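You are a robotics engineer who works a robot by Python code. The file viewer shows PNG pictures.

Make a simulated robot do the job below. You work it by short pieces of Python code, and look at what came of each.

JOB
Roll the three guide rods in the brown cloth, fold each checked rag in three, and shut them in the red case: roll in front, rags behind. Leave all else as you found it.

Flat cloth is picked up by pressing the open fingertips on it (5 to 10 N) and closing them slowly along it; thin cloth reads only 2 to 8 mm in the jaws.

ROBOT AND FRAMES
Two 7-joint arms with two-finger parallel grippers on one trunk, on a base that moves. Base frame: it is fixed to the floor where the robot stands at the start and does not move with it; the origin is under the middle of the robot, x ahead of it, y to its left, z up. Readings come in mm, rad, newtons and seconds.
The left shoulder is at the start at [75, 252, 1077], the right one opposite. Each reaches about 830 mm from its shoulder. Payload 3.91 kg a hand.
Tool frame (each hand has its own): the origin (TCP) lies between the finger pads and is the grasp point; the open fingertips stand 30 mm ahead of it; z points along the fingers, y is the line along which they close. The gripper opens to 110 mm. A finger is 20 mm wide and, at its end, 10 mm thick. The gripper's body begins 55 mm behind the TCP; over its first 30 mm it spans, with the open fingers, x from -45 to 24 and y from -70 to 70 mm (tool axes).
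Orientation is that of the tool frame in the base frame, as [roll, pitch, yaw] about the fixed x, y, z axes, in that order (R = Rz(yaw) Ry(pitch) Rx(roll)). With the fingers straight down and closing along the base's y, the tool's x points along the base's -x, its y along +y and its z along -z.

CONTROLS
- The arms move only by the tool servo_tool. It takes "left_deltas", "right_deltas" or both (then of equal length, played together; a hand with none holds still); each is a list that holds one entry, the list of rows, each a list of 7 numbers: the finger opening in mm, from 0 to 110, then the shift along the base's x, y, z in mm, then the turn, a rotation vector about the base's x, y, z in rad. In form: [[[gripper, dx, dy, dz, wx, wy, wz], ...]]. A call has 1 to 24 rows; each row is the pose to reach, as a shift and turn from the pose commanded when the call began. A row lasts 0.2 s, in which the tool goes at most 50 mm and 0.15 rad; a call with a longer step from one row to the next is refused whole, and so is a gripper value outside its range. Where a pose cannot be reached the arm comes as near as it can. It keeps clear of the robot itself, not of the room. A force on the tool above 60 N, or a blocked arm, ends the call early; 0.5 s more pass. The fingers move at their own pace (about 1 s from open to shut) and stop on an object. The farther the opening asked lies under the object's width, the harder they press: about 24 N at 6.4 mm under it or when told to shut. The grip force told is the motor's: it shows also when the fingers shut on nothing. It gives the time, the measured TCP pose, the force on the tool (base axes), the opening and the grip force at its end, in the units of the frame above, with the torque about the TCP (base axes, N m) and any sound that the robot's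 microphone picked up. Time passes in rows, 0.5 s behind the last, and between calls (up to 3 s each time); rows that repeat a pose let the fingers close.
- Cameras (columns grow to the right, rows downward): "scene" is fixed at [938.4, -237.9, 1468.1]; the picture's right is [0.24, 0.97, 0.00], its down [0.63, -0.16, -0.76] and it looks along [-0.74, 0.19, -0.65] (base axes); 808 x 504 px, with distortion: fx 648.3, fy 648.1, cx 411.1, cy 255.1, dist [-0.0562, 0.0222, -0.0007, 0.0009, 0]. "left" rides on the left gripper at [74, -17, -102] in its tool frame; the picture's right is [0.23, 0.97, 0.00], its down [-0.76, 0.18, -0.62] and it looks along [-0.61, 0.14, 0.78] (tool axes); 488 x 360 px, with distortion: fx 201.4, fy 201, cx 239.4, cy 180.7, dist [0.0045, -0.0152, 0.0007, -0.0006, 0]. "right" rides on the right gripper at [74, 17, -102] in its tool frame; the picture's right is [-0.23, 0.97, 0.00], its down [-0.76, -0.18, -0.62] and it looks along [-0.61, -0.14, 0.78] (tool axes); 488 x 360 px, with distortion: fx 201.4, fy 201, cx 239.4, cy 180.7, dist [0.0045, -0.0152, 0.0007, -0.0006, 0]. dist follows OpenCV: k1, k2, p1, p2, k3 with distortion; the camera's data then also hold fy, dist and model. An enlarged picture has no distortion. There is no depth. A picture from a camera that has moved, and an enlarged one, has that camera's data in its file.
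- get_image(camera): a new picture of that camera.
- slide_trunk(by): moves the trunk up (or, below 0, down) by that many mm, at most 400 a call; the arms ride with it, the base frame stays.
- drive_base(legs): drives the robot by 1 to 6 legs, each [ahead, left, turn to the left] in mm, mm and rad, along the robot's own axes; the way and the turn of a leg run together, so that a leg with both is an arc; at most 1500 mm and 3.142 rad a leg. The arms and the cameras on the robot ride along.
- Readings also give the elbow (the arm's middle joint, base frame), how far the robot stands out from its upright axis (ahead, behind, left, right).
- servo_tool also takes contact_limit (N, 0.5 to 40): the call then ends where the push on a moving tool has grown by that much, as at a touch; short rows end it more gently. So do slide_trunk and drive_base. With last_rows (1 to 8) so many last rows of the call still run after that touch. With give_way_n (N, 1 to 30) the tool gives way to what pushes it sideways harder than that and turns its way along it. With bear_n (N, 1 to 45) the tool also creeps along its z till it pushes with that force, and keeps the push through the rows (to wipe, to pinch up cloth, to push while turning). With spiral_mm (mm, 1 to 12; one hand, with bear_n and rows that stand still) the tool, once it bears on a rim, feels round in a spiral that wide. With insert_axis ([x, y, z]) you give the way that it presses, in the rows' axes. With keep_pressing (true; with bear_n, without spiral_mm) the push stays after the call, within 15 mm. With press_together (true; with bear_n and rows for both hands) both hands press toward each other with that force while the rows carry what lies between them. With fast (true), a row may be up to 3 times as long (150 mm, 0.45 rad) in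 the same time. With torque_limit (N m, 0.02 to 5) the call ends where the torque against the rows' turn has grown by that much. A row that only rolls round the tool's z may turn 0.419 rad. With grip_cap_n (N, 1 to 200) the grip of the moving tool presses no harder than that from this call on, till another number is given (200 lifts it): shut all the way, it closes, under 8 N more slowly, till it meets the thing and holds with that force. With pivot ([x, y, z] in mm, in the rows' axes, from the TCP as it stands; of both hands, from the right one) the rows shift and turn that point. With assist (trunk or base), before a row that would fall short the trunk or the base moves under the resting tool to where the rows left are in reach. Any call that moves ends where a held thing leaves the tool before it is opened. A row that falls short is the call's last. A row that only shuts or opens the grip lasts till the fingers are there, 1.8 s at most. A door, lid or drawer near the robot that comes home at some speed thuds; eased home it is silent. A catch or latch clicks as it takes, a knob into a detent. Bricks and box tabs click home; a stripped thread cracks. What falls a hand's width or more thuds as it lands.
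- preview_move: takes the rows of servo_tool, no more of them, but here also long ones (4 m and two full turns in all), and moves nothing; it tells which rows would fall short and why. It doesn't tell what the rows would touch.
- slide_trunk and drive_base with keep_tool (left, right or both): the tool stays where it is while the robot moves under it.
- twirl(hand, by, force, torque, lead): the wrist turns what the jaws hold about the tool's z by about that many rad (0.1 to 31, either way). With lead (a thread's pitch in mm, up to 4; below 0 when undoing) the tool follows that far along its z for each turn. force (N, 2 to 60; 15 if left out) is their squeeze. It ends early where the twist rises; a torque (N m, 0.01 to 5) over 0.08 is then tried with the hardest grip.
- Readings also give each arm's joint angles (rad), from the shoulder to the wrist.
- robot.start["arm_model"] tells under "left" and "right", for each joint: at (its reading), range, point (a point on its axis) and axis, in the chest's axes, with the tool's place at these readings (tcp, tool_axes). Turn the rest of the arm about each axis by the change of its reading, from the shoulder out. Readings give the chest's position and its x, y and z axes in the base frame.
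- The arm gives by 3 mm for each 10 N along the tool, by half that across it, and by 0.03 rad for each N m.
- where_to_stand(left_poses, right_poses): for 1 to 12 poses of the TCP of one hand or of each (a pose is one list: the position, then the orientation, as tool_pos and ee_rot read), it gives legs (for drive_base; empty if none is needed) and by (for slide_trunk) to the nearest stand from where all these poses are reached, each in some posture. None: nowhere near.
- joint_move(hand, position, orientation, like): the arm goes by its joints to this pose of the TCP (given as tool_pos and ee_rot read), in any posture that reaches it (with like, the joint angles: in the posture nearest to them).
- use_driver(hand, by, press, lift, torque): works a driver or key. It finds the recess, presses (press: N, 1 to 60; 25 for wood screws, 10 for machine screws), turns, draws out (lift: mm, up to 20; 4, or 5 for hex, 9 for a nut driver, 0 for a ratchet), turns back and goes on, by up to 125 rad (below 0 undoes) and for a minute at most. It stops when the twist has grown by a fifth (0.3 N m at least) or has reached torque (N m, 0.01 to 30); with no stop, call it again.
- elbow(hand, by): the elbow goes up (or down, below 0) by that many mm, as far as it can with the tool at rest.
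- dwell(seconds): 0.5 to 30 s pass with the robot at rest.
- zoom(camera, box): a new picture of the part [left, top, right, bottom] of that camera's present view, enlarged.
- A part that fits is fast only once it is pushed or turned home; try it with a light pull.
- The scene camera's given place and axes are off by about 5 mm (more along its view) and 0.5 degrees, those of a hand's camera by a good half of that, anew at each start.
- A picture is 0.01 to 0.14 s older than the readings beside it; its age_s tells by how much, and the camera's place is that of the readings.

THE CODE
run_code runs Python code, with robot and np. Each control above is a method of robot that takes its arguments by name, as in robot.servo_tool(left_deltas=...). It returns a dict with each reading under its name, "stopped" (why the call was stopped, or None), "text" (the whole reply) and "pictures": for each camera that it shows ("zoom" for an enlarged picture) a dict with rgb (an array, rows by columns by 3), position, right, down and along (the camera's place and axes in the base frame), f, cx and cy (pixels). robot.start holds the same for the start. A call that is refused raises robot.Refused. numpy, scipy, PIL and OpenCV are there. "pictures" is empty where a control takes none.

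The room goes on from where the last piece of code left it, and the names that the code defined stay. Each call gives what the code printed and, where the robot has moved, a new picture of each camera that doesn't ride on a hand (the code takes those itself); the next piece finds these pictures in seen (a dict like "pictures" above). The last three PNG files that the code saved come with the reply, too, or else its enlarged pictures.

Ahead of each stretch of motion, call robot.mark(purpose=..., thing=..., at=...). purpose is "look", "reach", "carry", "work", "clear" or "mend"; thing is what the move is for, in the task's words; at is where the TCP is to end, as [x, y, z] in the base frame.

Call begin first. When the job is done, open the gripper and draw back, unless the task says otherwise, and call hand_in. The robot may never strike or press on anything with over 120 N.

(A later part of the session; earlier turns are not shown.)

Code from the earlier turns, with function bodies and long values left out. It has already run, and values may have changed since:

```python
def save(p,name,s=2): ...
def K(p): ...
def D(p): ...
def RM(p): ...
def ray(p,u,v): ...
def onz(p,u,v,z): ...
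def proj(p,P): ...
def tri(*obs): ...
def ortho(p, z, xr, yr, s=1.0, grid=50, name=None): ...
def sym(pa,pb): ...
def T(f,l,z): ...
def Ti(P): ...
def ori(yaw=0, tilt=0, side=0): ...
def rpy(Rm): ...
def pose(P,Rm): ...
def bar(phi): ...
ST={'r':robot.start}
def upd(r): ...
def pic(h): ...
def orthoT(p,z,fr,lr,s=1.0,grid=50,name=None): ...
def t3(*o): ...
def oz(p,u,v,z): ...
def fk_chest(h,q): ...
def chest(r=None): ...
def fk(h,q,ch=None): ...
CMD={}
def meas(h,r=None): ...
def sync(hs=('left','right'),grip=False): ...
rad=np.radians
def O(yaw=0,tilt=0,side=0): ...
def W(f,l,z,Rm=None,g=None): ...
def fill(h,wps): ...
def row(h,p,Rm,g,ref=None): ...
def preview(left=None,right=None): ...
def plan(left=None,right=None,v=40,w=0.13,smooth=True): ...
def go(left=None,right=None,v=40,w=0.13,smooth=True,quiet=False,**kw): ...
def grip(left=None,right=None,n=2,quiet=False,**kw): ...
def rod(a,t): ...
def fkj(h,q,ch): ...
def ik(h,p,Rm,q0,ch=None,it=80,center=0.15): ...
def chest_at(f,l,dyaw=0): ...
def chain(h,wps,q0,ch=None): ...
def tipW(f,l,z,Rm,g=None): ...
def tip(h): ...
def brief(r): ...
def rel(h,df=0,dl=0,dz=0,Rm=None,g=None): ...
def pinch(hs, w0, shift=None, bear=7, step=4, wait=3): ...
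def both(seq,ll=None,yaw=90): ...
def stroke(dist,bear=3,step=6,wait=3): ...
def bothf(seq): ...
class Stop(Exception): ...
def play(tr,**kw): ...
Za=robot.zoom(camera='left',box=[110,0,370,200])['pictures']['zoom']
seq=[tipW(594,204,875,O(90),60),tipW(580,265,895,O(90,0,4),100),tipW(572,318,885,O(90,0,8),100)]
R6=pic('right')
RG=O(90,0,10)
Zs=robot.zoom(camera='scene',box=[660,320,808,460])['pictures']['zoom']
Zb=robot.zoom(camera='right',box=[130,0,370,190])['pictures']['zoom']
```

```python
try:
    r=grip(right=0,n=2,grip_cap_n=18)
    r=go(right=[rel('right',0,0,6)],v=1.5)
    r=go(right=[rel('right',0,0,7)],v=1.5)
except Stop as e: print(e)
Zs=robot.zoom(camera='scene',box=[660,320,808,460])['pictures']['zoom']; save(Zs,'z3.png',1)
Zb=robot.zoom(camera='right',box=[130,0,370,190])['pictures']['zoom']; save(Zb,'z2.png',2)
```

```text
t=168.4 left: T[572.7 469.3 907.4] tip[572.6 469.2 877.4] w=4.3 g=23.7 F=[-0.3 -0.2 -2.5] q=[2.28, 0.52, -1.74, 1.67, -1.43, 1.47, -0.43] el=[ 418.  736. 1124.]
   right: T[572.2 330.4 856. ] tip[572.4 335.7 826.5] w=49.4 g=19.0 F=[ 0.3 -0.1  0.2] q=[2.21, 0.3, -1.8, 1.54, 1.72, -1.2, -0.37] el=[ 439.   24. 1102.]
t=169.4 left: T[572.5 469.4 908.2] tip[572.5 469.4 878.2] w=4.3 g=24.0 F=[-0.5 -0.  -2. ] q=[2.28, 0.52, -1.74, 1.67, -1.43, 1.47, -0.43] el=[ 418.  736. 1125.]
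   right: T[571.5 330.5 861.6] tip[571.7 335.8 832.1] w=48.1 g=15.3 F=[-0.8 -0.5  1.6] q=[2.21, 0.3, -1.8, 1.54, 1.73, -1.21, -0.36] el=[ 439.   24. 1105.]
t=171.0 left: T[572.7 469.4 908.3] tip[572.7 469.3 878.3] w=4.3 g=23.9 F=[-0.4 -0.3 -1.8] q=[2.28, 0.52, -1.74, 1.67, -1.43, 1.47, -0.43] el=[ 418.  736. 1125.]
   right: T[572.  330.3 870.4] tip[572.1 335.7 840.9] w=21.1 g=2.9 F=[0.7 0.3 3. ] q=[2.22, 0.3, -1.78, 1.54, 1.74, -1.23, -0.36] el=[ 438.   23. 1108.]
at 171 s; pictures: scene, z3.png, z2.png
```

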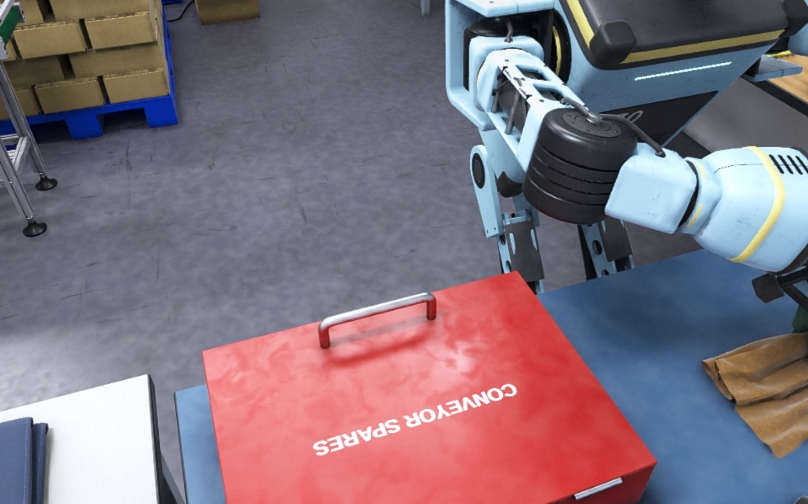

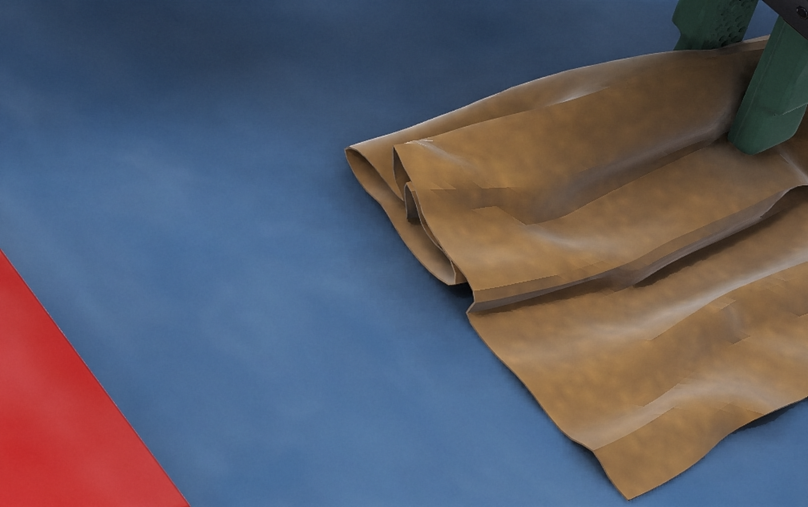

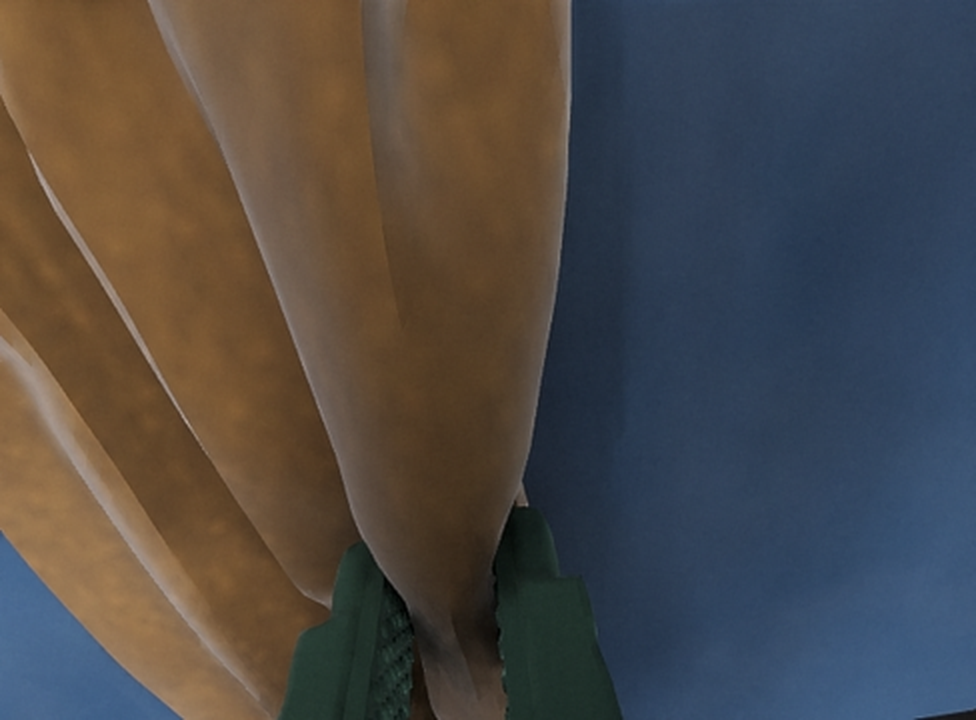

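```python
sync(['right'])
try:
    r=grip(right=0,n=3,grip_cap_n=200)
    r=go(right=[rel('right',0,0,8)],v=2)
    r=go(right=[rel('right',0,0,8)],v=2)
except Stop as e: print(e)
Zs=robot.zoom(camera='scene',box=[660,320,808,460])['pictures']['zoom']; save(Zs,'z3.png',1)
Zb=robot.zoom(camera='right',box=[130,0,370,190])['pictures']['zoom']; save(Zb,'z2.png',2)
Za=robot.zoom(camera='left',box=[110,0,370,200])['pictures']['zoom']; save(Za,'z1.png',2)
```

```text
t=171.9 left: T[572.5 469.4 908.3] tip[572.5 469.3 878.3] w=4.3 g=24.7 F=[-0.6 -0.1 -2. ] q=[2.28, 0.52, -1.74, 1.67, -1.43, 1.47, -0.43] el=[ 418.  736. 1125.]
   right: T[572.4 330.6 870.5] tip[572.5 335.7 840.9] w=18.4 g=23.3 F=[-0.2  0.   3.9] q=[2.22, 0.29, -1.78, 1.54, 1.74, -1.23, -0.37] el=[ 438.   25. 1109.]
t=173.2 left: T[572.8 469.4 907.7] tip[572.7 469.3 877.7] w=4.3 g=23.8 F=[-0.3  0.2 -0.8] q=[2.27, 0.51, -1.75, 1.66, -1.44, 1.46, -0.43] el=[ 418.  735. 1128.]
   right: T[572.2 330.5 875.2] tip[572.3 335.6 845.6] w=18.1 g=22.6 F=[-0.3  0.2 -2.8] q=[2.22, 0.29, -1.79, 1.53, 1.75, -1.23, -0.37] el=[ 438.   25. 1115.]
t=174.5 left: T[573.  469.5 908.5] tip[573.  469.4 878.5] w=4.3 g=23.8 F=[ 0.   0.1 -0.8] q=[2.27, 0.52, -1.75, 1.66, -1.44, 1.46, -0.43] el=[ 418.  735. 1128.]
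   right: T[572.4 330.7 883.4] tip[572.6 335.7 853.8] w=18.4 g=22.7 F=[-0.1 -0.1 -4.8] q=[2.23, 0.29, -1.78, 1.53, 1.76, -1.24, -0.37] el=[ 437.   25. 1119.]
at 175 s; pictures: scene, z3.png, z2.png, z1.png
```

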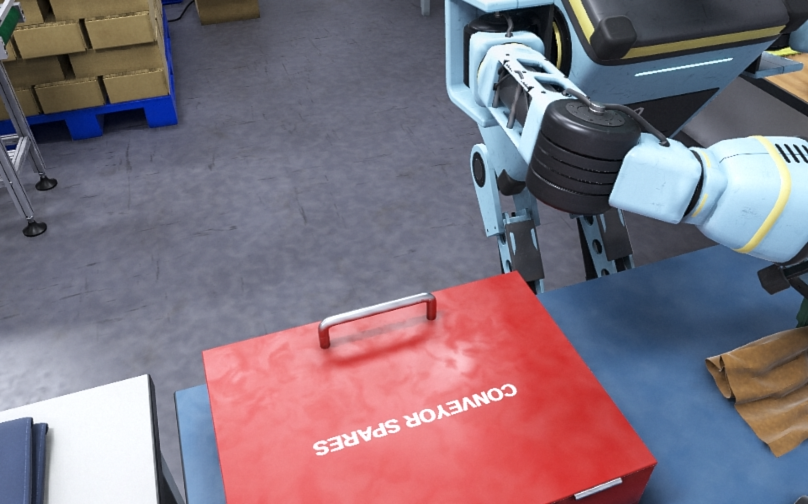

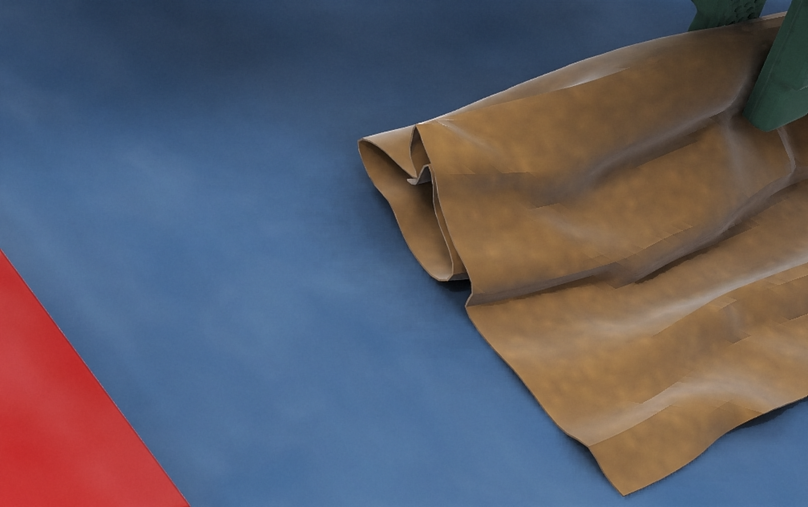

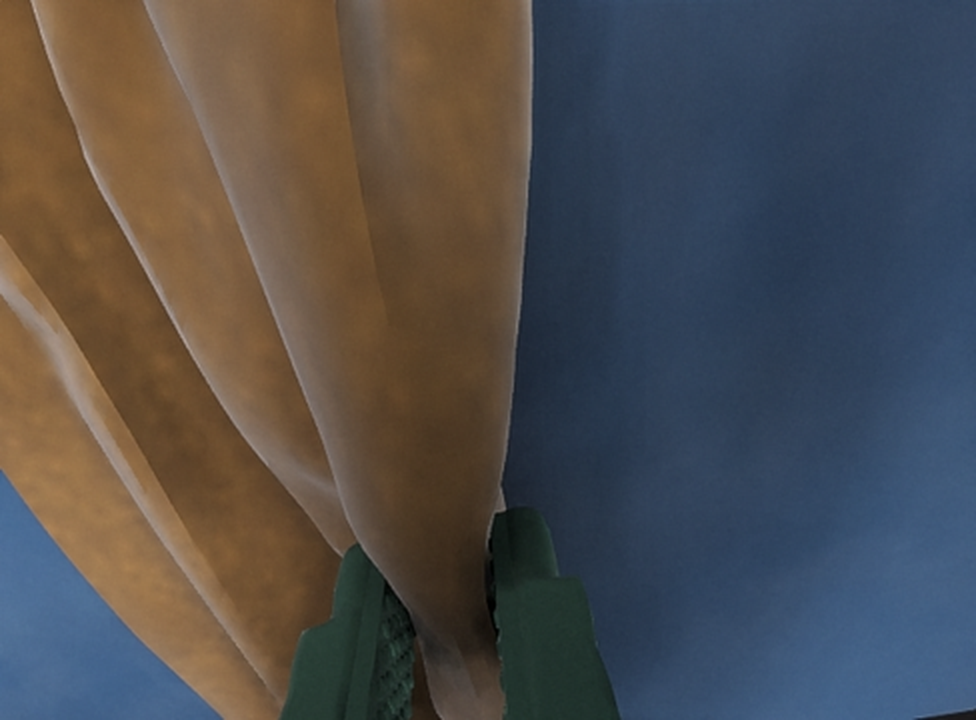

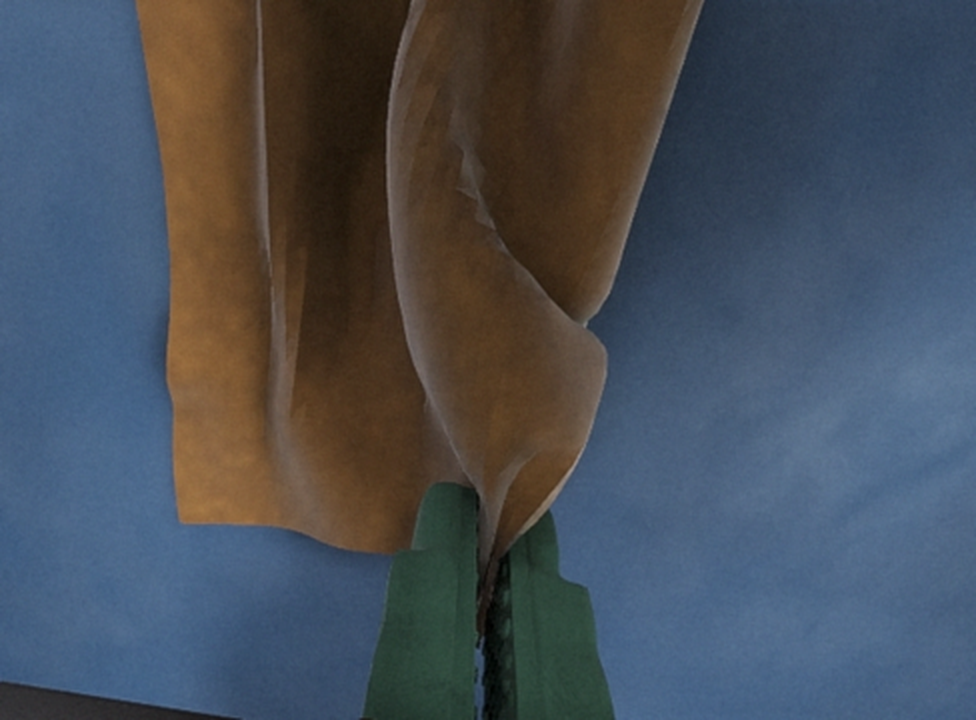

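```python
try:
    r=go(right=[rel('right',0,0,14)],left=[rel('left',0,0,6)],v=3)
    r=upd(robot.dwell(seconds=0.5)); brief(r)
except Stop as e: print(e)
Zs=robot.zoom(camera='scene',box=[660,320,808,460])['pictures']['zoom']; save(Zs,'z3.png',1)
Za=robot.zoom(camera='left',box=[110,0,370,200])['pictures']['zoom']; save(Za,'z1.png',2)
```

```text
t=176.6 left: T[573.  469.8 914.7] tip[572.9 469.7 884.7] w=4.3 g=23.9 F=[-0.3  0.1  0.2] q=[2.28, 0.52, -1.74, 1.66, -1.43, 1.47, -0.43] el=[ 417.  736. 1131.]
   right: T[572.5 330.  895.5] tip[572.5 335.1 865.9] w=18.4 g=22.7 F=[-0.1 -0.2 -8.3] q=[2.25, 0.3, -1.76, 1.54, 1.77, -1.26, -0.37] el=[ 436.   24. 1124.]
t=177.2 left: T[573.1 469.7 914.7] tip[573.  469.5 884.7] w=4.3 g=24.0 F=[-0.3  0.1  0.2] q=[2.28, 0.52, -1.74, 1.66, -1.43, 1.47, -0.43] el=[ 417.  736. 1131.]
   right: T[572.3 330.2 895.5] tip[572.3 335.3 865.9] w=18.4 g=22.8 F=[-0.1  0.1 -8.4] q=[2.25, 0.3, -1.76, 1.54, 1.77, -1.26, -0.37] el=[ 436.   24. 1124.]
at 177 s; pictures: scene, z3.png, z1.png
```

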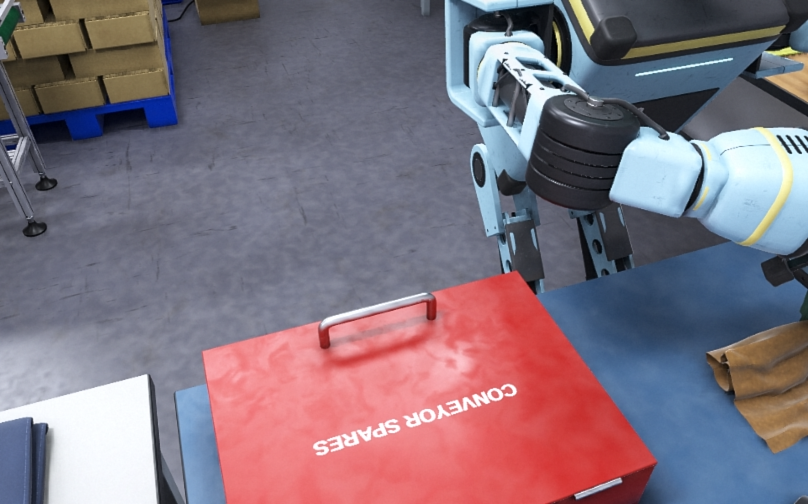

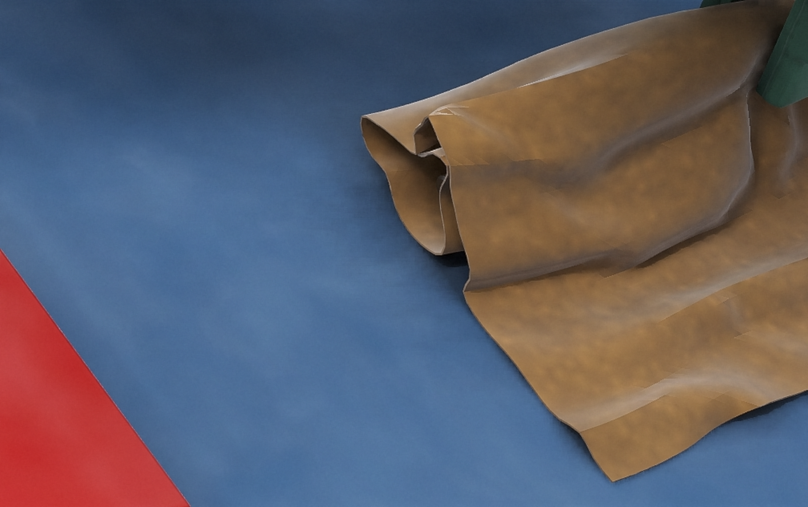

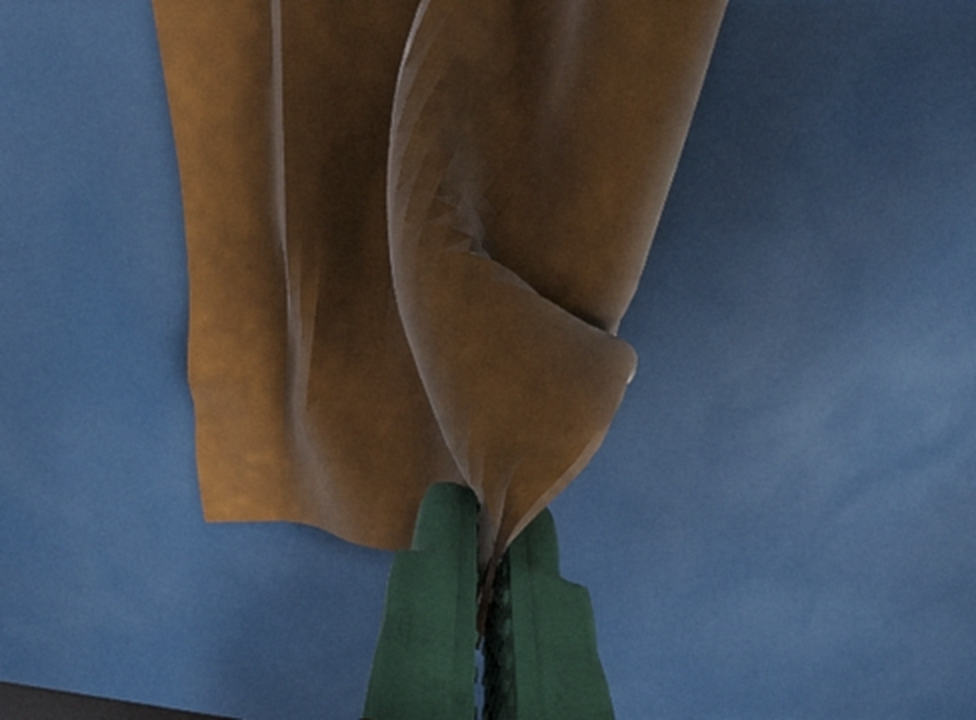

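```python
sync()
robot.mark(purpose='work',thing='wind the brown cloth under the rods',at=T(612,330,880).tolist())
def carry(seq):
    return dict(right=[tipW(f,335.3,822.6+dz,RG,0) for f,dz in seq],left=[tipW(f+0.6,469.5,822.6+dz+18,O(90),0) for f,dz in seq])
try:
    r=go(**carry([(535,85),(485,125)]),v=12)
    Zs=robot.zoom(camera='scene',box=[640,220,808,400])['pictures']['zoom']; save(Zs,'z1.png',1)
    r=go(**carry([(515,112),(570,66),(612,34)]),v=12)
except Stop as e: print(e)
Zs=robot.zoom(camera='scene',box=[640,300,808,460])['pictures']['zoom']; save(Zs,'z3.png',1)
save(pic('right'),'r.png')
```

```text
t=179.8 left: T[485.5 469.8 994.4] tip[485.5 469.7 964.4] w=4.3 g=23.4 F=[-0.1  0.2  0.7] q=[2.43, 0.61, -1.64, 1.97, -1.28, 1.58, -0.21] el=[ 393.  764. 1174.]
   right: T[485.2 330.4 980.4] tip[485.1 335.6 950.9] w=18.4 g=22.6 F=[ 0.2 -0.  -8.3] q=[2.42, 0.38, -1.67, 1.85, 1.88, -1.33, -0.13] el=[ 417.   -4. 1179.]
t=183.7 left: T[612.3 469.5 903.2] tip[612.5 469.6 873.2] w=4.3 g=24.6 F=[-0.4  0.2  0.7] q=[2.22, 0.45, -1.74, 1.48, -1.46, 1.46, -0.55] el=[ 427.  715. 1123.]
   right: T[611.9 330.6 888.8] tip[611.9 335.9 859.3] w=18.4 g=22.5 F=[-0.1  0.1 -7.5] q=[2.19, 0.24, -1.75, 1.34, 1.78, -1.28, -0.51] el=[ 441.   43. 1113.]
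at 184 s; pictures: scene, z1.png, z3.png, r.png
```

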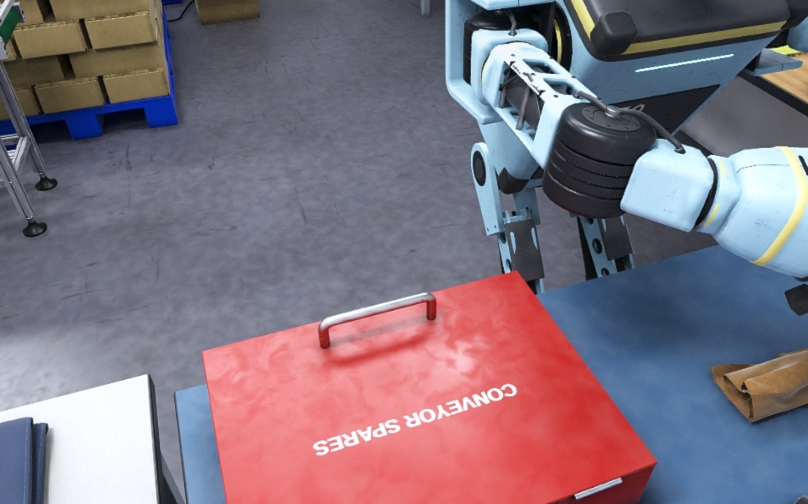

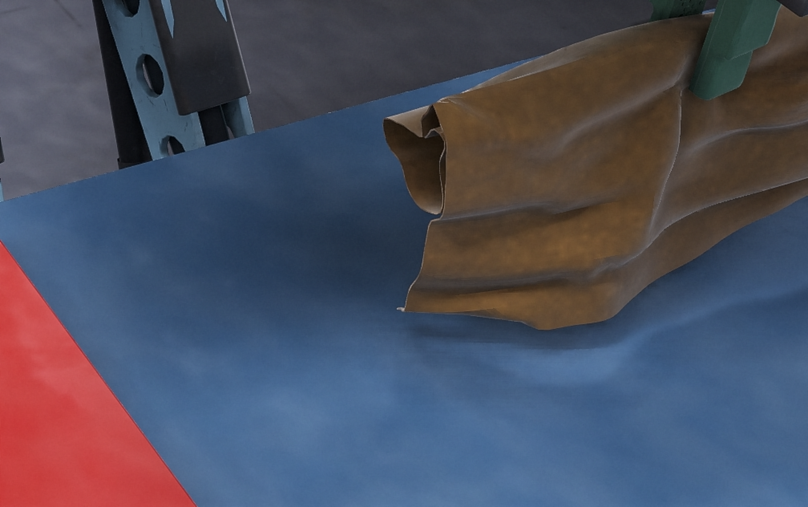

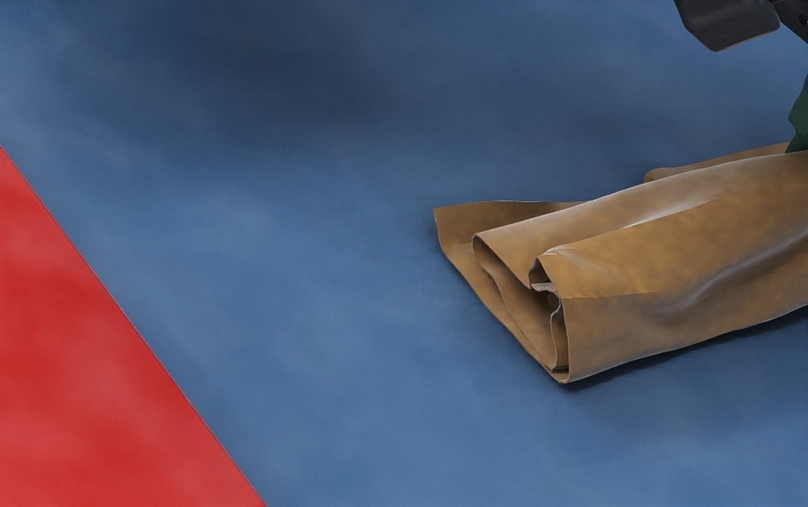

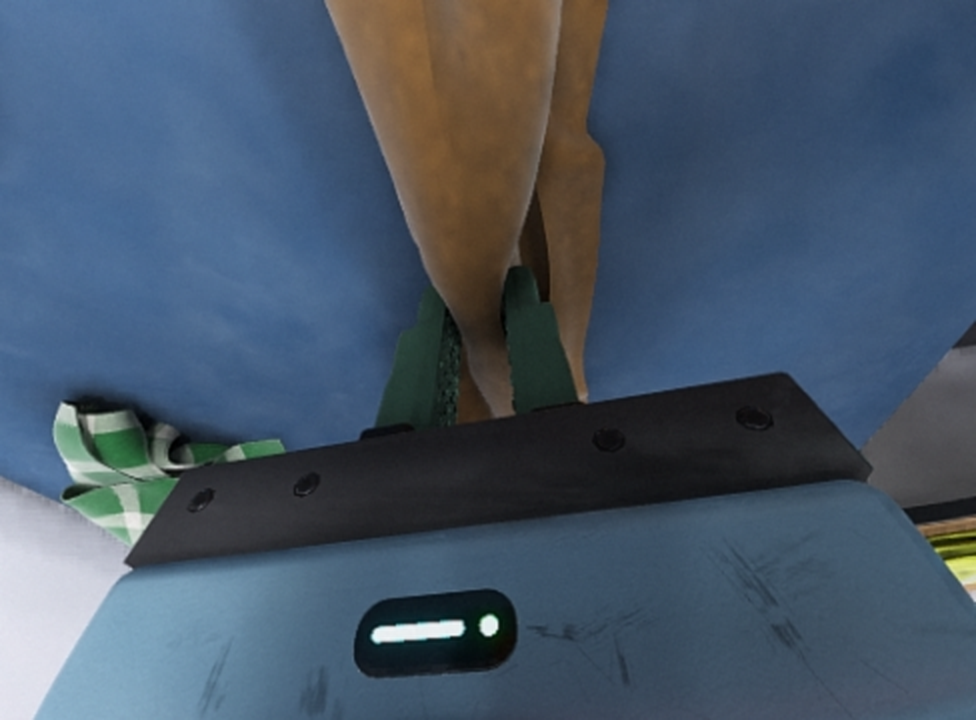

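```python
R6=pic('right'); L6=pic('left')
orthoT(R6,824,(500,720),(200,460),3,name='o1.png');orthoT(L6,827,(500,720),(340,600),3,name='o2.png');
print('tail',[oz(Zs,u,v,825) for u,v in ((435,208),(560,203),(647,172),(785,145))])
print('front bottom',oz(Zs,566,383,825),'rear fold',oz(Zs,475,238,840))
Zs=robot.zoom(camera='scene',box=[700,335,808,430])['pictures']['zoom']; save(Zs,'z3.png',1)
```

```text
tail [array([540.9, 212.6, 825. ]), array([556.5, 262.9, 825. ]), array([555.7, 309.2, 825. ]), array([564. , 375.7, 825. ])]
front bottom [627.5 201.6 825. ] rear fold [567.4 204.4 840. ]
at 184 s; pictures: o1.png, o2.png, z3.png
```

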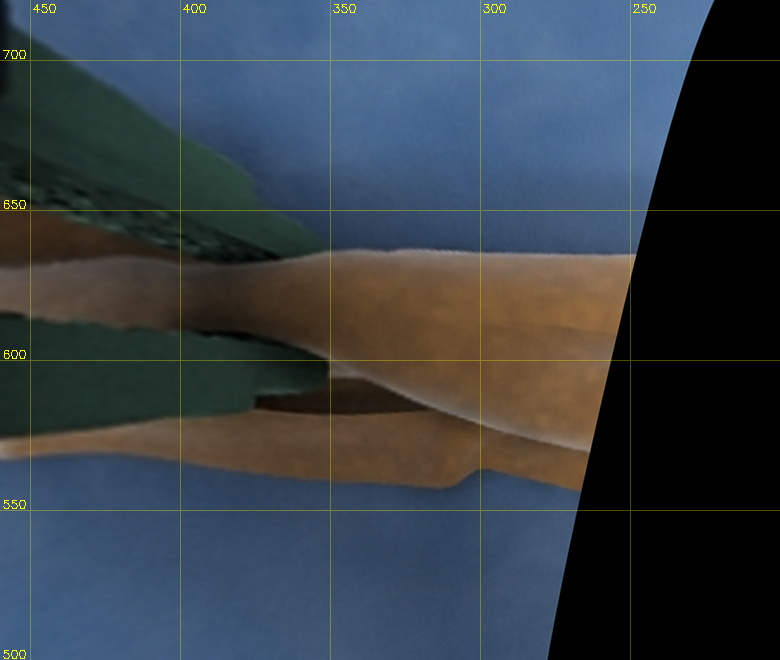

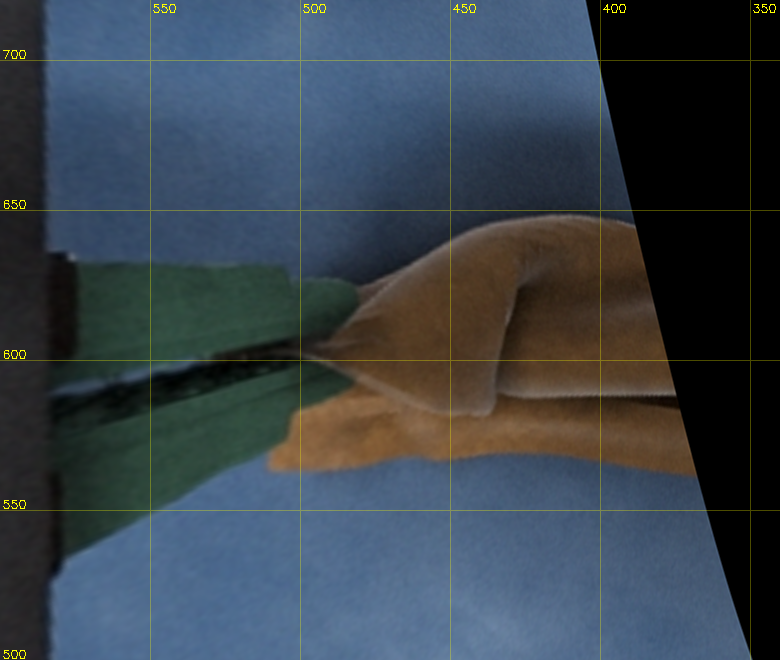

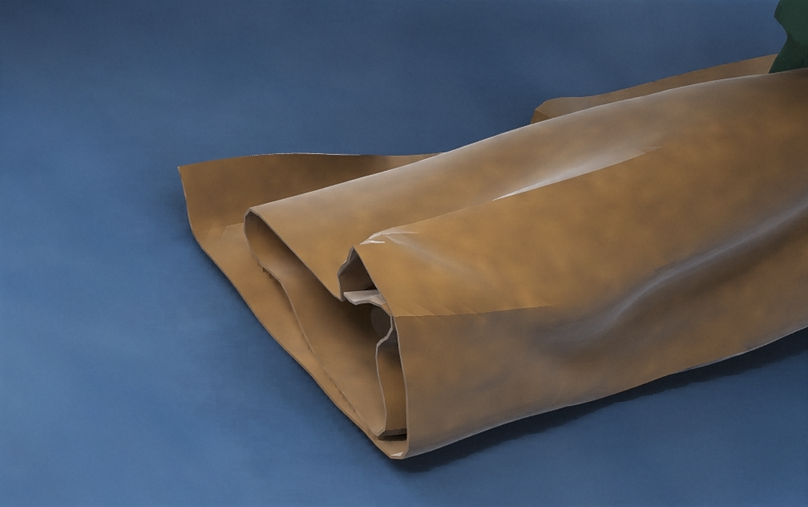

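```python
sync(['left'])
LG=O(90,0,-30)
robot.mark(purpose='reach',thing='roll (left hand takes over)',at=T(613,432,905).tolist())
seq=[tipW(613,474,900,O(90,0,-8),50),tipW(613,440,905,O(90,0,-25),56),tipW(613,425,885,LG,56)]
preview(left=seq+[tipW(613,414,852,LG)])
r=grip(left=40,n=1,quiet=True)
r=go(left=seq,v=20)
L6=pic('left'); save(L6,'l.png')
orthoT(L6,862,(520,700),(320,540),3,name='o2.png');
```

```text
every row is in reach
t=186.2 left: T[613.1 439.5 911.9] tip[613.1 424.6 885.9] w=56.4 g=0.0 F=[-0.3  0.2  0.6] q=[2.05, 0.61, -1.53, 1.54, -1.29, 1.17, -0.71] el=[ 406.  763. 1076.]
   right: T[612.1 330.5 888.7] tip[612.1 335.8 859.2] w=18.4 g=23.1 F=[-0.1  0.3 -7.9] q=[2.19, 0.24, -1.75, 1.34, 1.78, -1.28, -0.51] el=[ 441.   43. 1113.]
at 186 s; pictures: scene, l.png, o2.png
```

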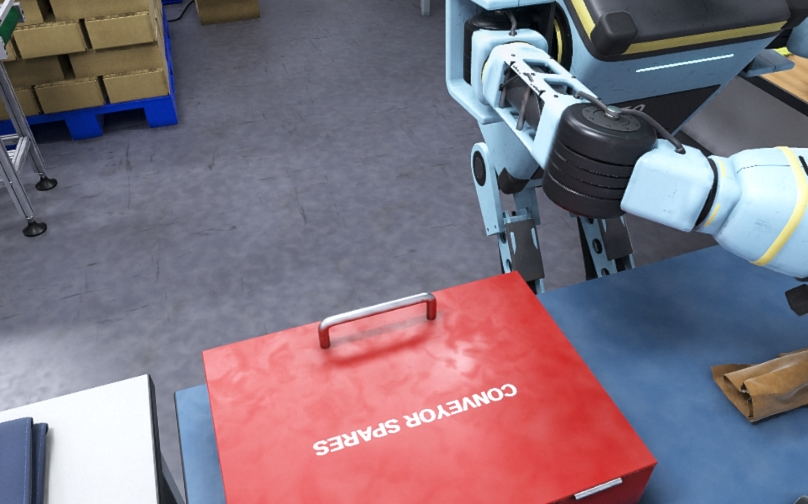

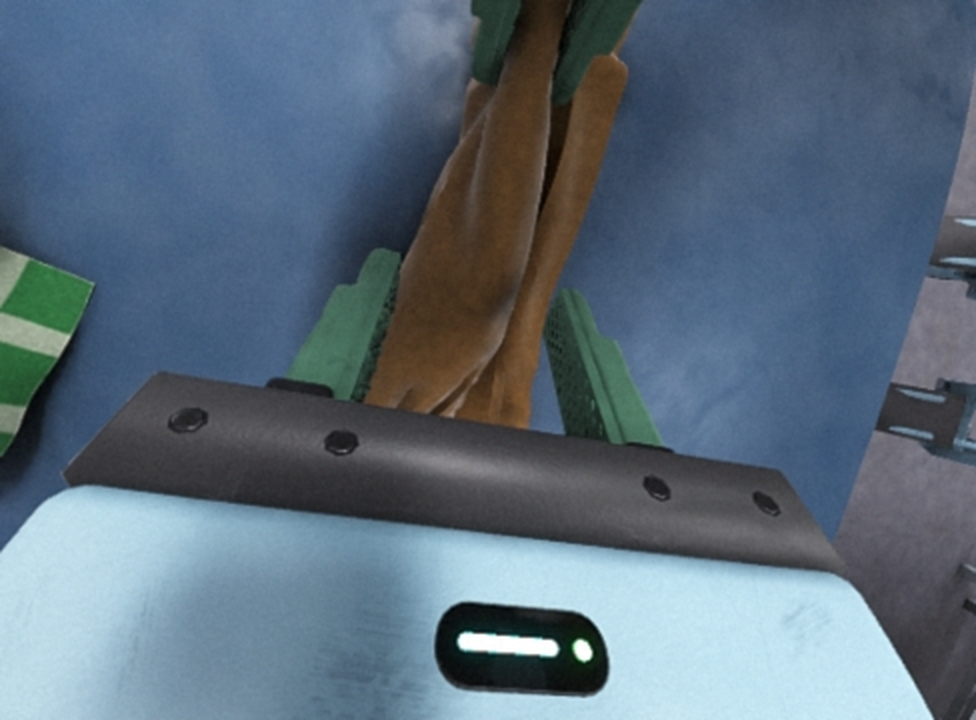

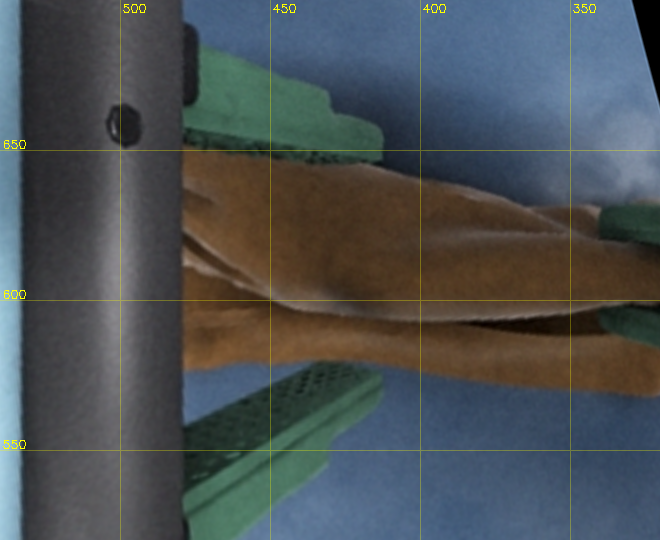

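```python
r=go(left=[tipW(612,412,864,LG,56),tipW(612,406,853,LG,56)],v=6,contact_limit=4)
try:
    tr={'left':[(CMD['left'][0],CMD['left'][1],g) for g in (40,0,0,0)]}
    r=play(tr,grip_cap_n=15); brief(r)
except Stop as e: print(e)
L6=pic('left'); save(L6,'l.png')
```

```text
t=188.1 left: T[611.7 420.5 879. ] tip[611.6 405.6 853. ] w=56.4 g=0.0 F=[-0.7  0.3  0.8] q=[2.0, 0.56, -1.55, 1.52, -1.33, 1.11, -0.69] el=[ 411.  750. 1060.]
   right: T[612.1 330.5 888.7] tip[612.1 335.8 859.2] w=18.4 g=23.0 F=[-0.1  0.3 -7.8] q=[2.19, 0.24, -1.75, 1.34, 1.78, -1.28, -0.51] el=[ 441.   43. 1113.]
t=190.4 left: T[611.5 420.7 878.9] tip[611.4 405.7 852.9] w=18.6 g=13.8 F=[-2.7  0.7  0.7] q=[2.01, 0.56, -1.57, 1.52, -1.32, 1.1, -0.7] el=[ 411.  750. 1062.]
   right: T[612.6 330.6 888.7] tip[612.7 335.8 859.2] w=18.4 g=22.9 F=[ 2.2 -0.3 -8. ] q=[2.19, 0.24, -1.75, 1.34, 1.77, -1.28, -0.51] el=[ 441.   43. 1113.]
at 190 s; pictures: scene, l.png
```

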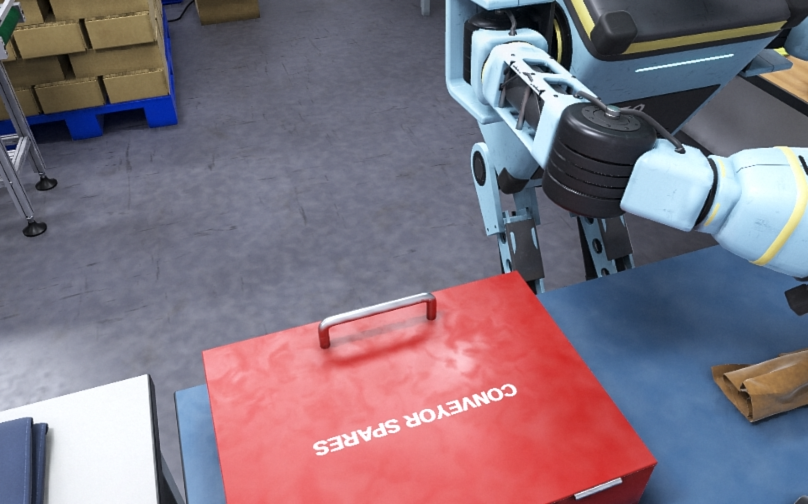

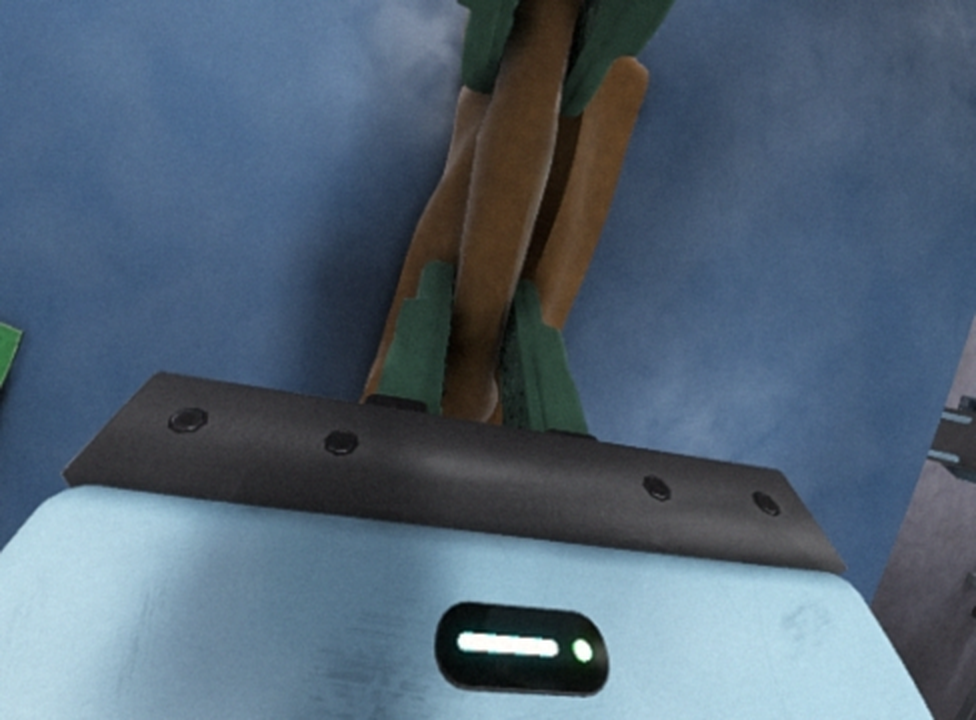

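```python
r=grip(left=0,n=1,grip_cap_n=200,quiet=True)
r=go(left=[rel('left',-1,0,-5)],right=[rel('right',0,0,-5)],v=2)
robot.mark(purpose='reach',thing='handle of the red case',at=T(520,60,1060).tolist())
r=grip(right=44,n=1)
r=go(right=[tipW(612,328,900,RG,44),W(600,230,1000,O(90,0,0),44),W(540,40,1050,O(90,0,-15),44)],v=40)
L6=pic('left'); save(L6,'l.png')
# reach check for the lid from a nearer stand
for f0 in (150,200,240):
    ch=chest_at(f0,350); print('f0',f0)
    ws=[]
    for ph,a,s in ((0,15,-20),(30,15,-25),(60,10,-30),(90,0,-35),(105,-8,-35),(112,-12,-35)):
        Rm=O(90,a,s); ws.append((bar(rad(ph))+T(0,20,0)-8*Rm[:,2],Rm,0))
    chain('right',ws,ST['r']['right_joint angles'],ch)
```

```text
t=191.8 left: T[611.  420.7 875.2] tip[610.8 405.7 849.2] w=18.4 g=24.2 F=[-2.9  1.4  2.4] q=[2.0, 0.56, -1.57, 1.52, -1.32, 1.1, -0.71] el=[ 411.  750. 1060.]
   right: T[612.  330.1 885.2] tip[612.1 335.4 855.7] w=18.4 g=22.9 F=[ 2.  -0.5 -5.2] q=[2.18, 0.24, -1.75, 1.34, 1.77, -1.28, -0.51] el=[ 441.   43. 1111.]
t=192.7 left: T[611.1 421.4 874.7] tip[611.  406.4 848.7] w=18.4 g=24.0 F=[-0.5  1.6  2.6] q=[2.0, 0.56, -1.57, 1.52, -1.32, 1.1, -0.7] el=[ 411.  750. 1060.]
   right: T[611.8 330.4 884.2] tip[611.8 335.7 854.7] w=44.3 g=0.1 F=[-0.1  0.   0. ] q=[2.18, 0.24, -1.75, 1.34, 1.77, -1.28, -0.52] el=[ 441.   43. 1110.]
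t=195.1 left: T[610.8 421.1 874.6] tip[610.7 406.2 848.6] w=18.4 g=23.8 F=[-0.4  0.7  2.6] q=[2.0, 0.56, -1.57, 1.52, -1.32, 1.1, -0.7] el=[ 411.  750. 1060.]
   right: T[ 539.2   40.3 1053.3] tip[ 539.3   32.8 1024.3] w=44.3 g=0.0 F=[0.  0.2 0. ] q=[2.61, 0.84, -1.81, 1.77, 1.76, -1.84, -0.7] el=[ 327. -134. 1203.]
f0 150
   [ 409. -163.  953.] [ 1.66  2.2  -1.15  2.51  1.32 -1.29 -1.13] err 19 margin 0.00 [  68. -189. 1176.]
   [ 465. -163. 1077.] [ 1.29  2.12 -0.43  2.33  1.62 -1.52 -1.17] err 0 margin 0.18 [ 128. -195. 1226.]
   [ 576. -162. 1157.] [ 0.51  2.2   0.28  1.87  1.7  -1.63 -1.24] err 0 margin 0.37 [ 252. -168. 1292.]
   [ 713. -161. 1171.] [-0.22  2.41  0.86  1.17  1.53 -1.84 -1.43] err 0 margin 0.15 [ 415. -108. 1269.]
   [ 780. -161. 1151.] [-0.63  2.57  1.3   0.46  1.15 -1.94 -1.75] err 91 margin 0.00 [ 494.  -61. 1200.]
   [ 809. -162. 1136.] [-0.73  2.57  1.2   0.04  1.2  -1.9  -1.91] err 247 margin 0.00 [ 503.  -62. 1171.]
f0 200
   [ 409. -163.  953.] [ 2.02  2.37 -1.36  2.51  1.33 -1.43 -1.31] err 56 margin 0.00 [  54. -158. 1114.]
   [ 465. -163. 1077.] [ 1.58  2.19 -0.62  2.44  1.66 -1.57 -1.24] err 0 margin 0.08 [ 126. -184. 1202.]
   [ 576. -162. 1157.] [ 0.76  2.2   0.1   2.02  1.73 -1.64 -1.23] err 0 margin 0.37 [ 253. -171. 1290.]
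   [ 713. -161. 1171.] [ 0.02  2.37  0.61  1.43  1.65 -1.78 -1.33] err 0 margin 0.20 [ 414. -124. 1296.]
   [ 780. -161. 1151.] [-0.38  2.51  0.91  0.95  1.52 -1.92 -1.5 ] err 0 margin 0.06 [ 504.  -81. 1250.]
   [ 809. -162. 1136.] [-0.58  2.57  1.1   0.61  1.35 -1.97 -1.65] err 46 margin 0.00 [ 539.  -63. 1210.]
f0 240
   [ 409. -163.  953.] [ 2.48  2.52 -1.5   2.51  1.32 -1.75 -1.54] err 67 margin 0.00 [  74. -123. 1000.]
   [ 465. -163. 1077.] [ 1.79  2.27 -0.72  2.5   1.69 -1.63 -1.32] err 0 margin 0.01 [ 128. -171. 1173.]
   [ 576. -162. 1157.] [ 0.96  2.21 -0.03  2.12  1.76 -1.65 -1.24] err 0 margin 0.35 [ 254. -171. 1283.]
   [ 713. -161. 1171.] [ 0.19  2.34  0.47  1.6   1.7  -1.76 -1.28] err 0 margin 0.23 [ 416. -134. 1308.]
   [ 780. -161. 1151.] [-0.17  2.46  0.67  1.21  1.67 -1.85 -1.39] err 0 margin 0.11 [ 502. -100. 1281.]
   [ 809. -162. 1136.] [-0.36  2.52  0.82  0.98  1.59 -1.93 -1.47] err 0 margin 0.05 [ 543.  -81. 1251.]
at 195 s; pictures: scene, l.png
```

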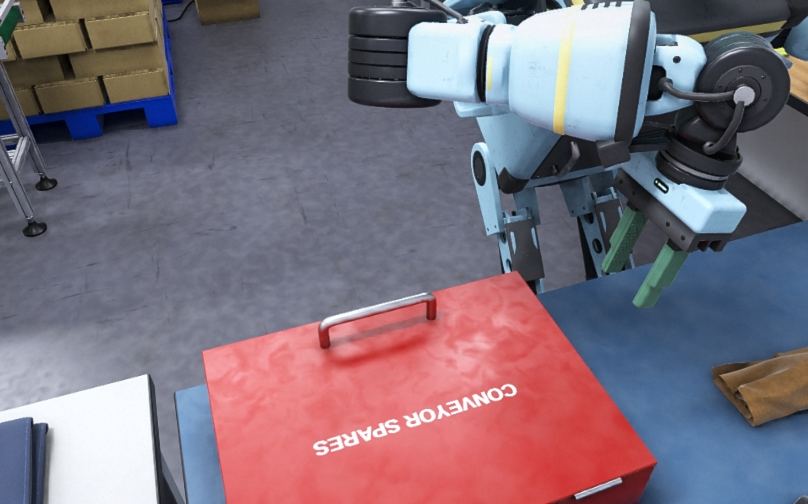

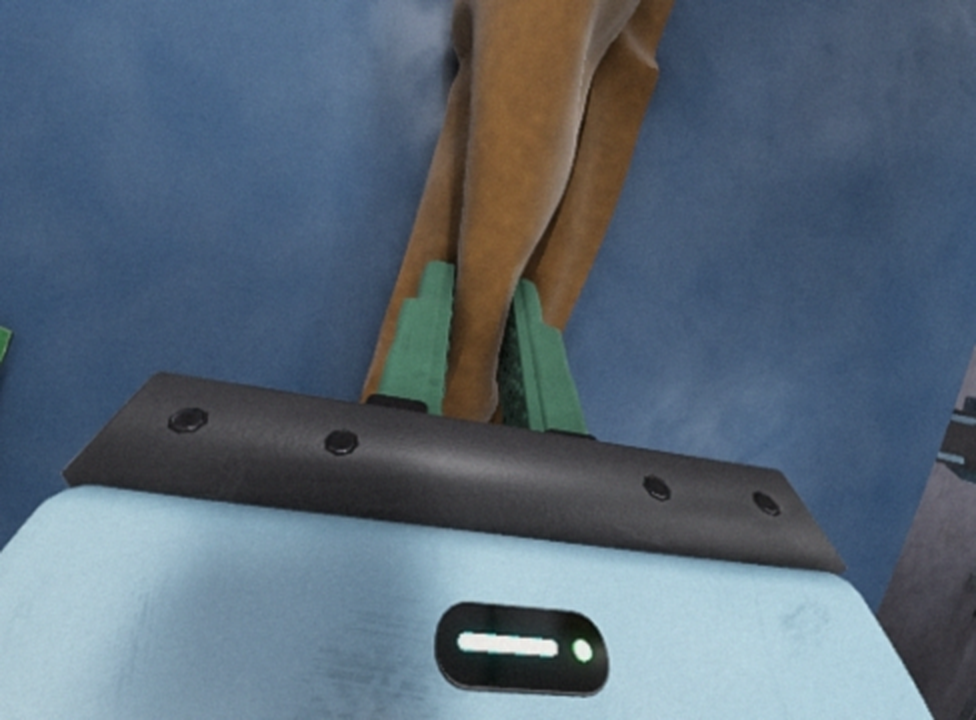

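```python
print(ST['r']['chest position'],ST['r']['chest axes'],ST['r']['robot x, y, heading'],ST['r']['trunk travel left (down, up)'])
def lidpath(a0,a1,s0,s1,dl,phs=(0,15,30,45,60,75,90,100,108),dep=8):
    ws=[]
    for ph in phs:
        t=ph/108; Rm=O(90,a0+(a1-a0)*t**2,s0+(s1-s0)*t); ws.append((bar(rad(ph))+T(0,dl,0)-dep*Rm[:,2],Rm,0))
    return ws
def evalchain(h,ws,q0,ch):
    q=np.array(q0); qs=[];E=0;M=9
    for p,Rm,_ in ws:
        q,e,m,el=ik(h,p,Rm,q,ch,it=45); qs.append(q); E=max(E,e); M=min(M,m)
    return E,M,np.array(qs)
res=[]
for f0 in (200,240):
  for l0 in (150,220,290,350):
    ch=chest_at(f0,l0)
    for s in (0,20,40,55):
      for a0 in (0,15):
        E,M,qs=evalchain('right',lidpath(a0,-10,s,s,-20),[2.2,1.3,-1.7,2.2,1.6,-1.2,-0.6],ch)
        res.append((M if E<2 else -E,f0,l0,s,a0,np.abs(np.diff(qs,axis=0)).max().round(2),qs[0].round(1),qs[-1].round(1)))
res.sort(key=lambda x:-x[0])
for x in res[:16]: print(round(x[0],2),*x[1:])
```

```text
[59.5, 355.3, 1100.5] [[0.8581, 0.0828, -0.5067], [-0.096, 0.9954, 0.0001], [0.5044, 0.0486, 0.8621]] [6.5, 352.0, 0.097] [-354.0, 160.0]
0.1 240 150 55 0 0.62 [ 1.9  2.3 -1.6  2.4  2.5 -1.4 -1.7] [ 2.4  0.9 -1.6  0.9  2.6 -1.9 -1.3]
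0.04 240 290 0 0 0.35 [ 1.9  2.3 -1.3  2.5  1.8 -1.6 -1.4] [-0.3  2.5  0.6  0.7  2.3 -1.9 -1.7]
0.03 240 150 55 15 0.61 [ 1.8  2.5 -1.6  2.5  2.6 -1.1 -1.9] [ 2.4  0.9 -1.6  0.9  2.6 -1.9 -1.3]
0.03 200 150 40 0 0.8 [ 1.8  2.2 -1.4  2.5  2.3 -1.3 -1.4] [ 2.6  0.6 -2.1  0.6  2.7 -2.  -1.5]
0.03 240 220 20 0 0.45 [ 1.9  2.3 -1.3  2.5  2.1 -1.5 -1.4] [-0.3  2.5  0.7  0.8  2.6 -1.9 -1.6]
0.0 200 150 55 15 0.61 [ 2.   2.4 -1.7  2.4  2.5 -1.1 -1.7] [ 2.4  0.7 -1.8  0.5  2.7 -2.  -1.5]
-2.51 200 150 55 0 0.73 [ 2.   2.2 -1.6  2.4  2.5 -1.3 -1.6] [ 2.4  0.7 -1.8  0.5  2.7 -2.  -1.5]
-4.14 240 220 40 0 0.9 [ 1.9  2.3 -1.5  2.3  2.4 -1.5 -1.7] [ 2.7  0.7 -2.3  0.6  2.8 -2.  -1.6]
-5.5 240 290 0 15 0.44 [ 2.4  2.5 -1.4  2.5  1.7 -1.7 -1.5] [-0.3  2.5  0.6  0.7  2.3 -1.9 -1.7]
-6.21 240 220 40 15 1.18 [ 2.1  2.5 -1.6  2.4  2.3 -1.4 -1.7] [ 2.7  0.7 -2.2  0.6  2.7 -2.  -1.6]
-7.95 240 150 40 0 0.45 [ 1.9  2.3 -1.5  2.5  2.3 -1.4 -1.5] [ 2.6  0.8 -1.9  0.9  2.5 -1.9 -1.3]
-14.19 240 220 20 15 0.55 [ 2.4  2.5 -1.5  2.5  2.  -1.6 -1.4] [-0.3  2.5  0.7  0.8  2.5 -1.9 -1.6]
-22.68 200 150 40 15 0.49 [ 2.   2.4 -1.5  2.5  2.3 -1.1 -1.5] [ 2.6  0.6 -2.1  0.6  2.7 -2.  -1.5]
-27.24 240 350 0 15 0.58 [ 2.3  2.5 -1.4  2.3  1.7 -1.6 -1.7] [-0.5  2.6  0.5  0.2  2.3 -2.  -2.1]
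-27.25 240 350 0 0 0.52 [ 1.9  2.3 -1.3  2.3  1.8 -1.5 -1.6] [-0.5  2.6  0.5  0.2  2.3 -2.  -2.1]
-29.2 240 220 55 15 0.62 [ 1.9  2.5 -1.7  2.2  2.6 -1.3 -1.9] [ 2.5  0.8 -2.   0.5  2.8 -2.  -1.6]
at 195 s; pictures: none, as the robot has not moved
```

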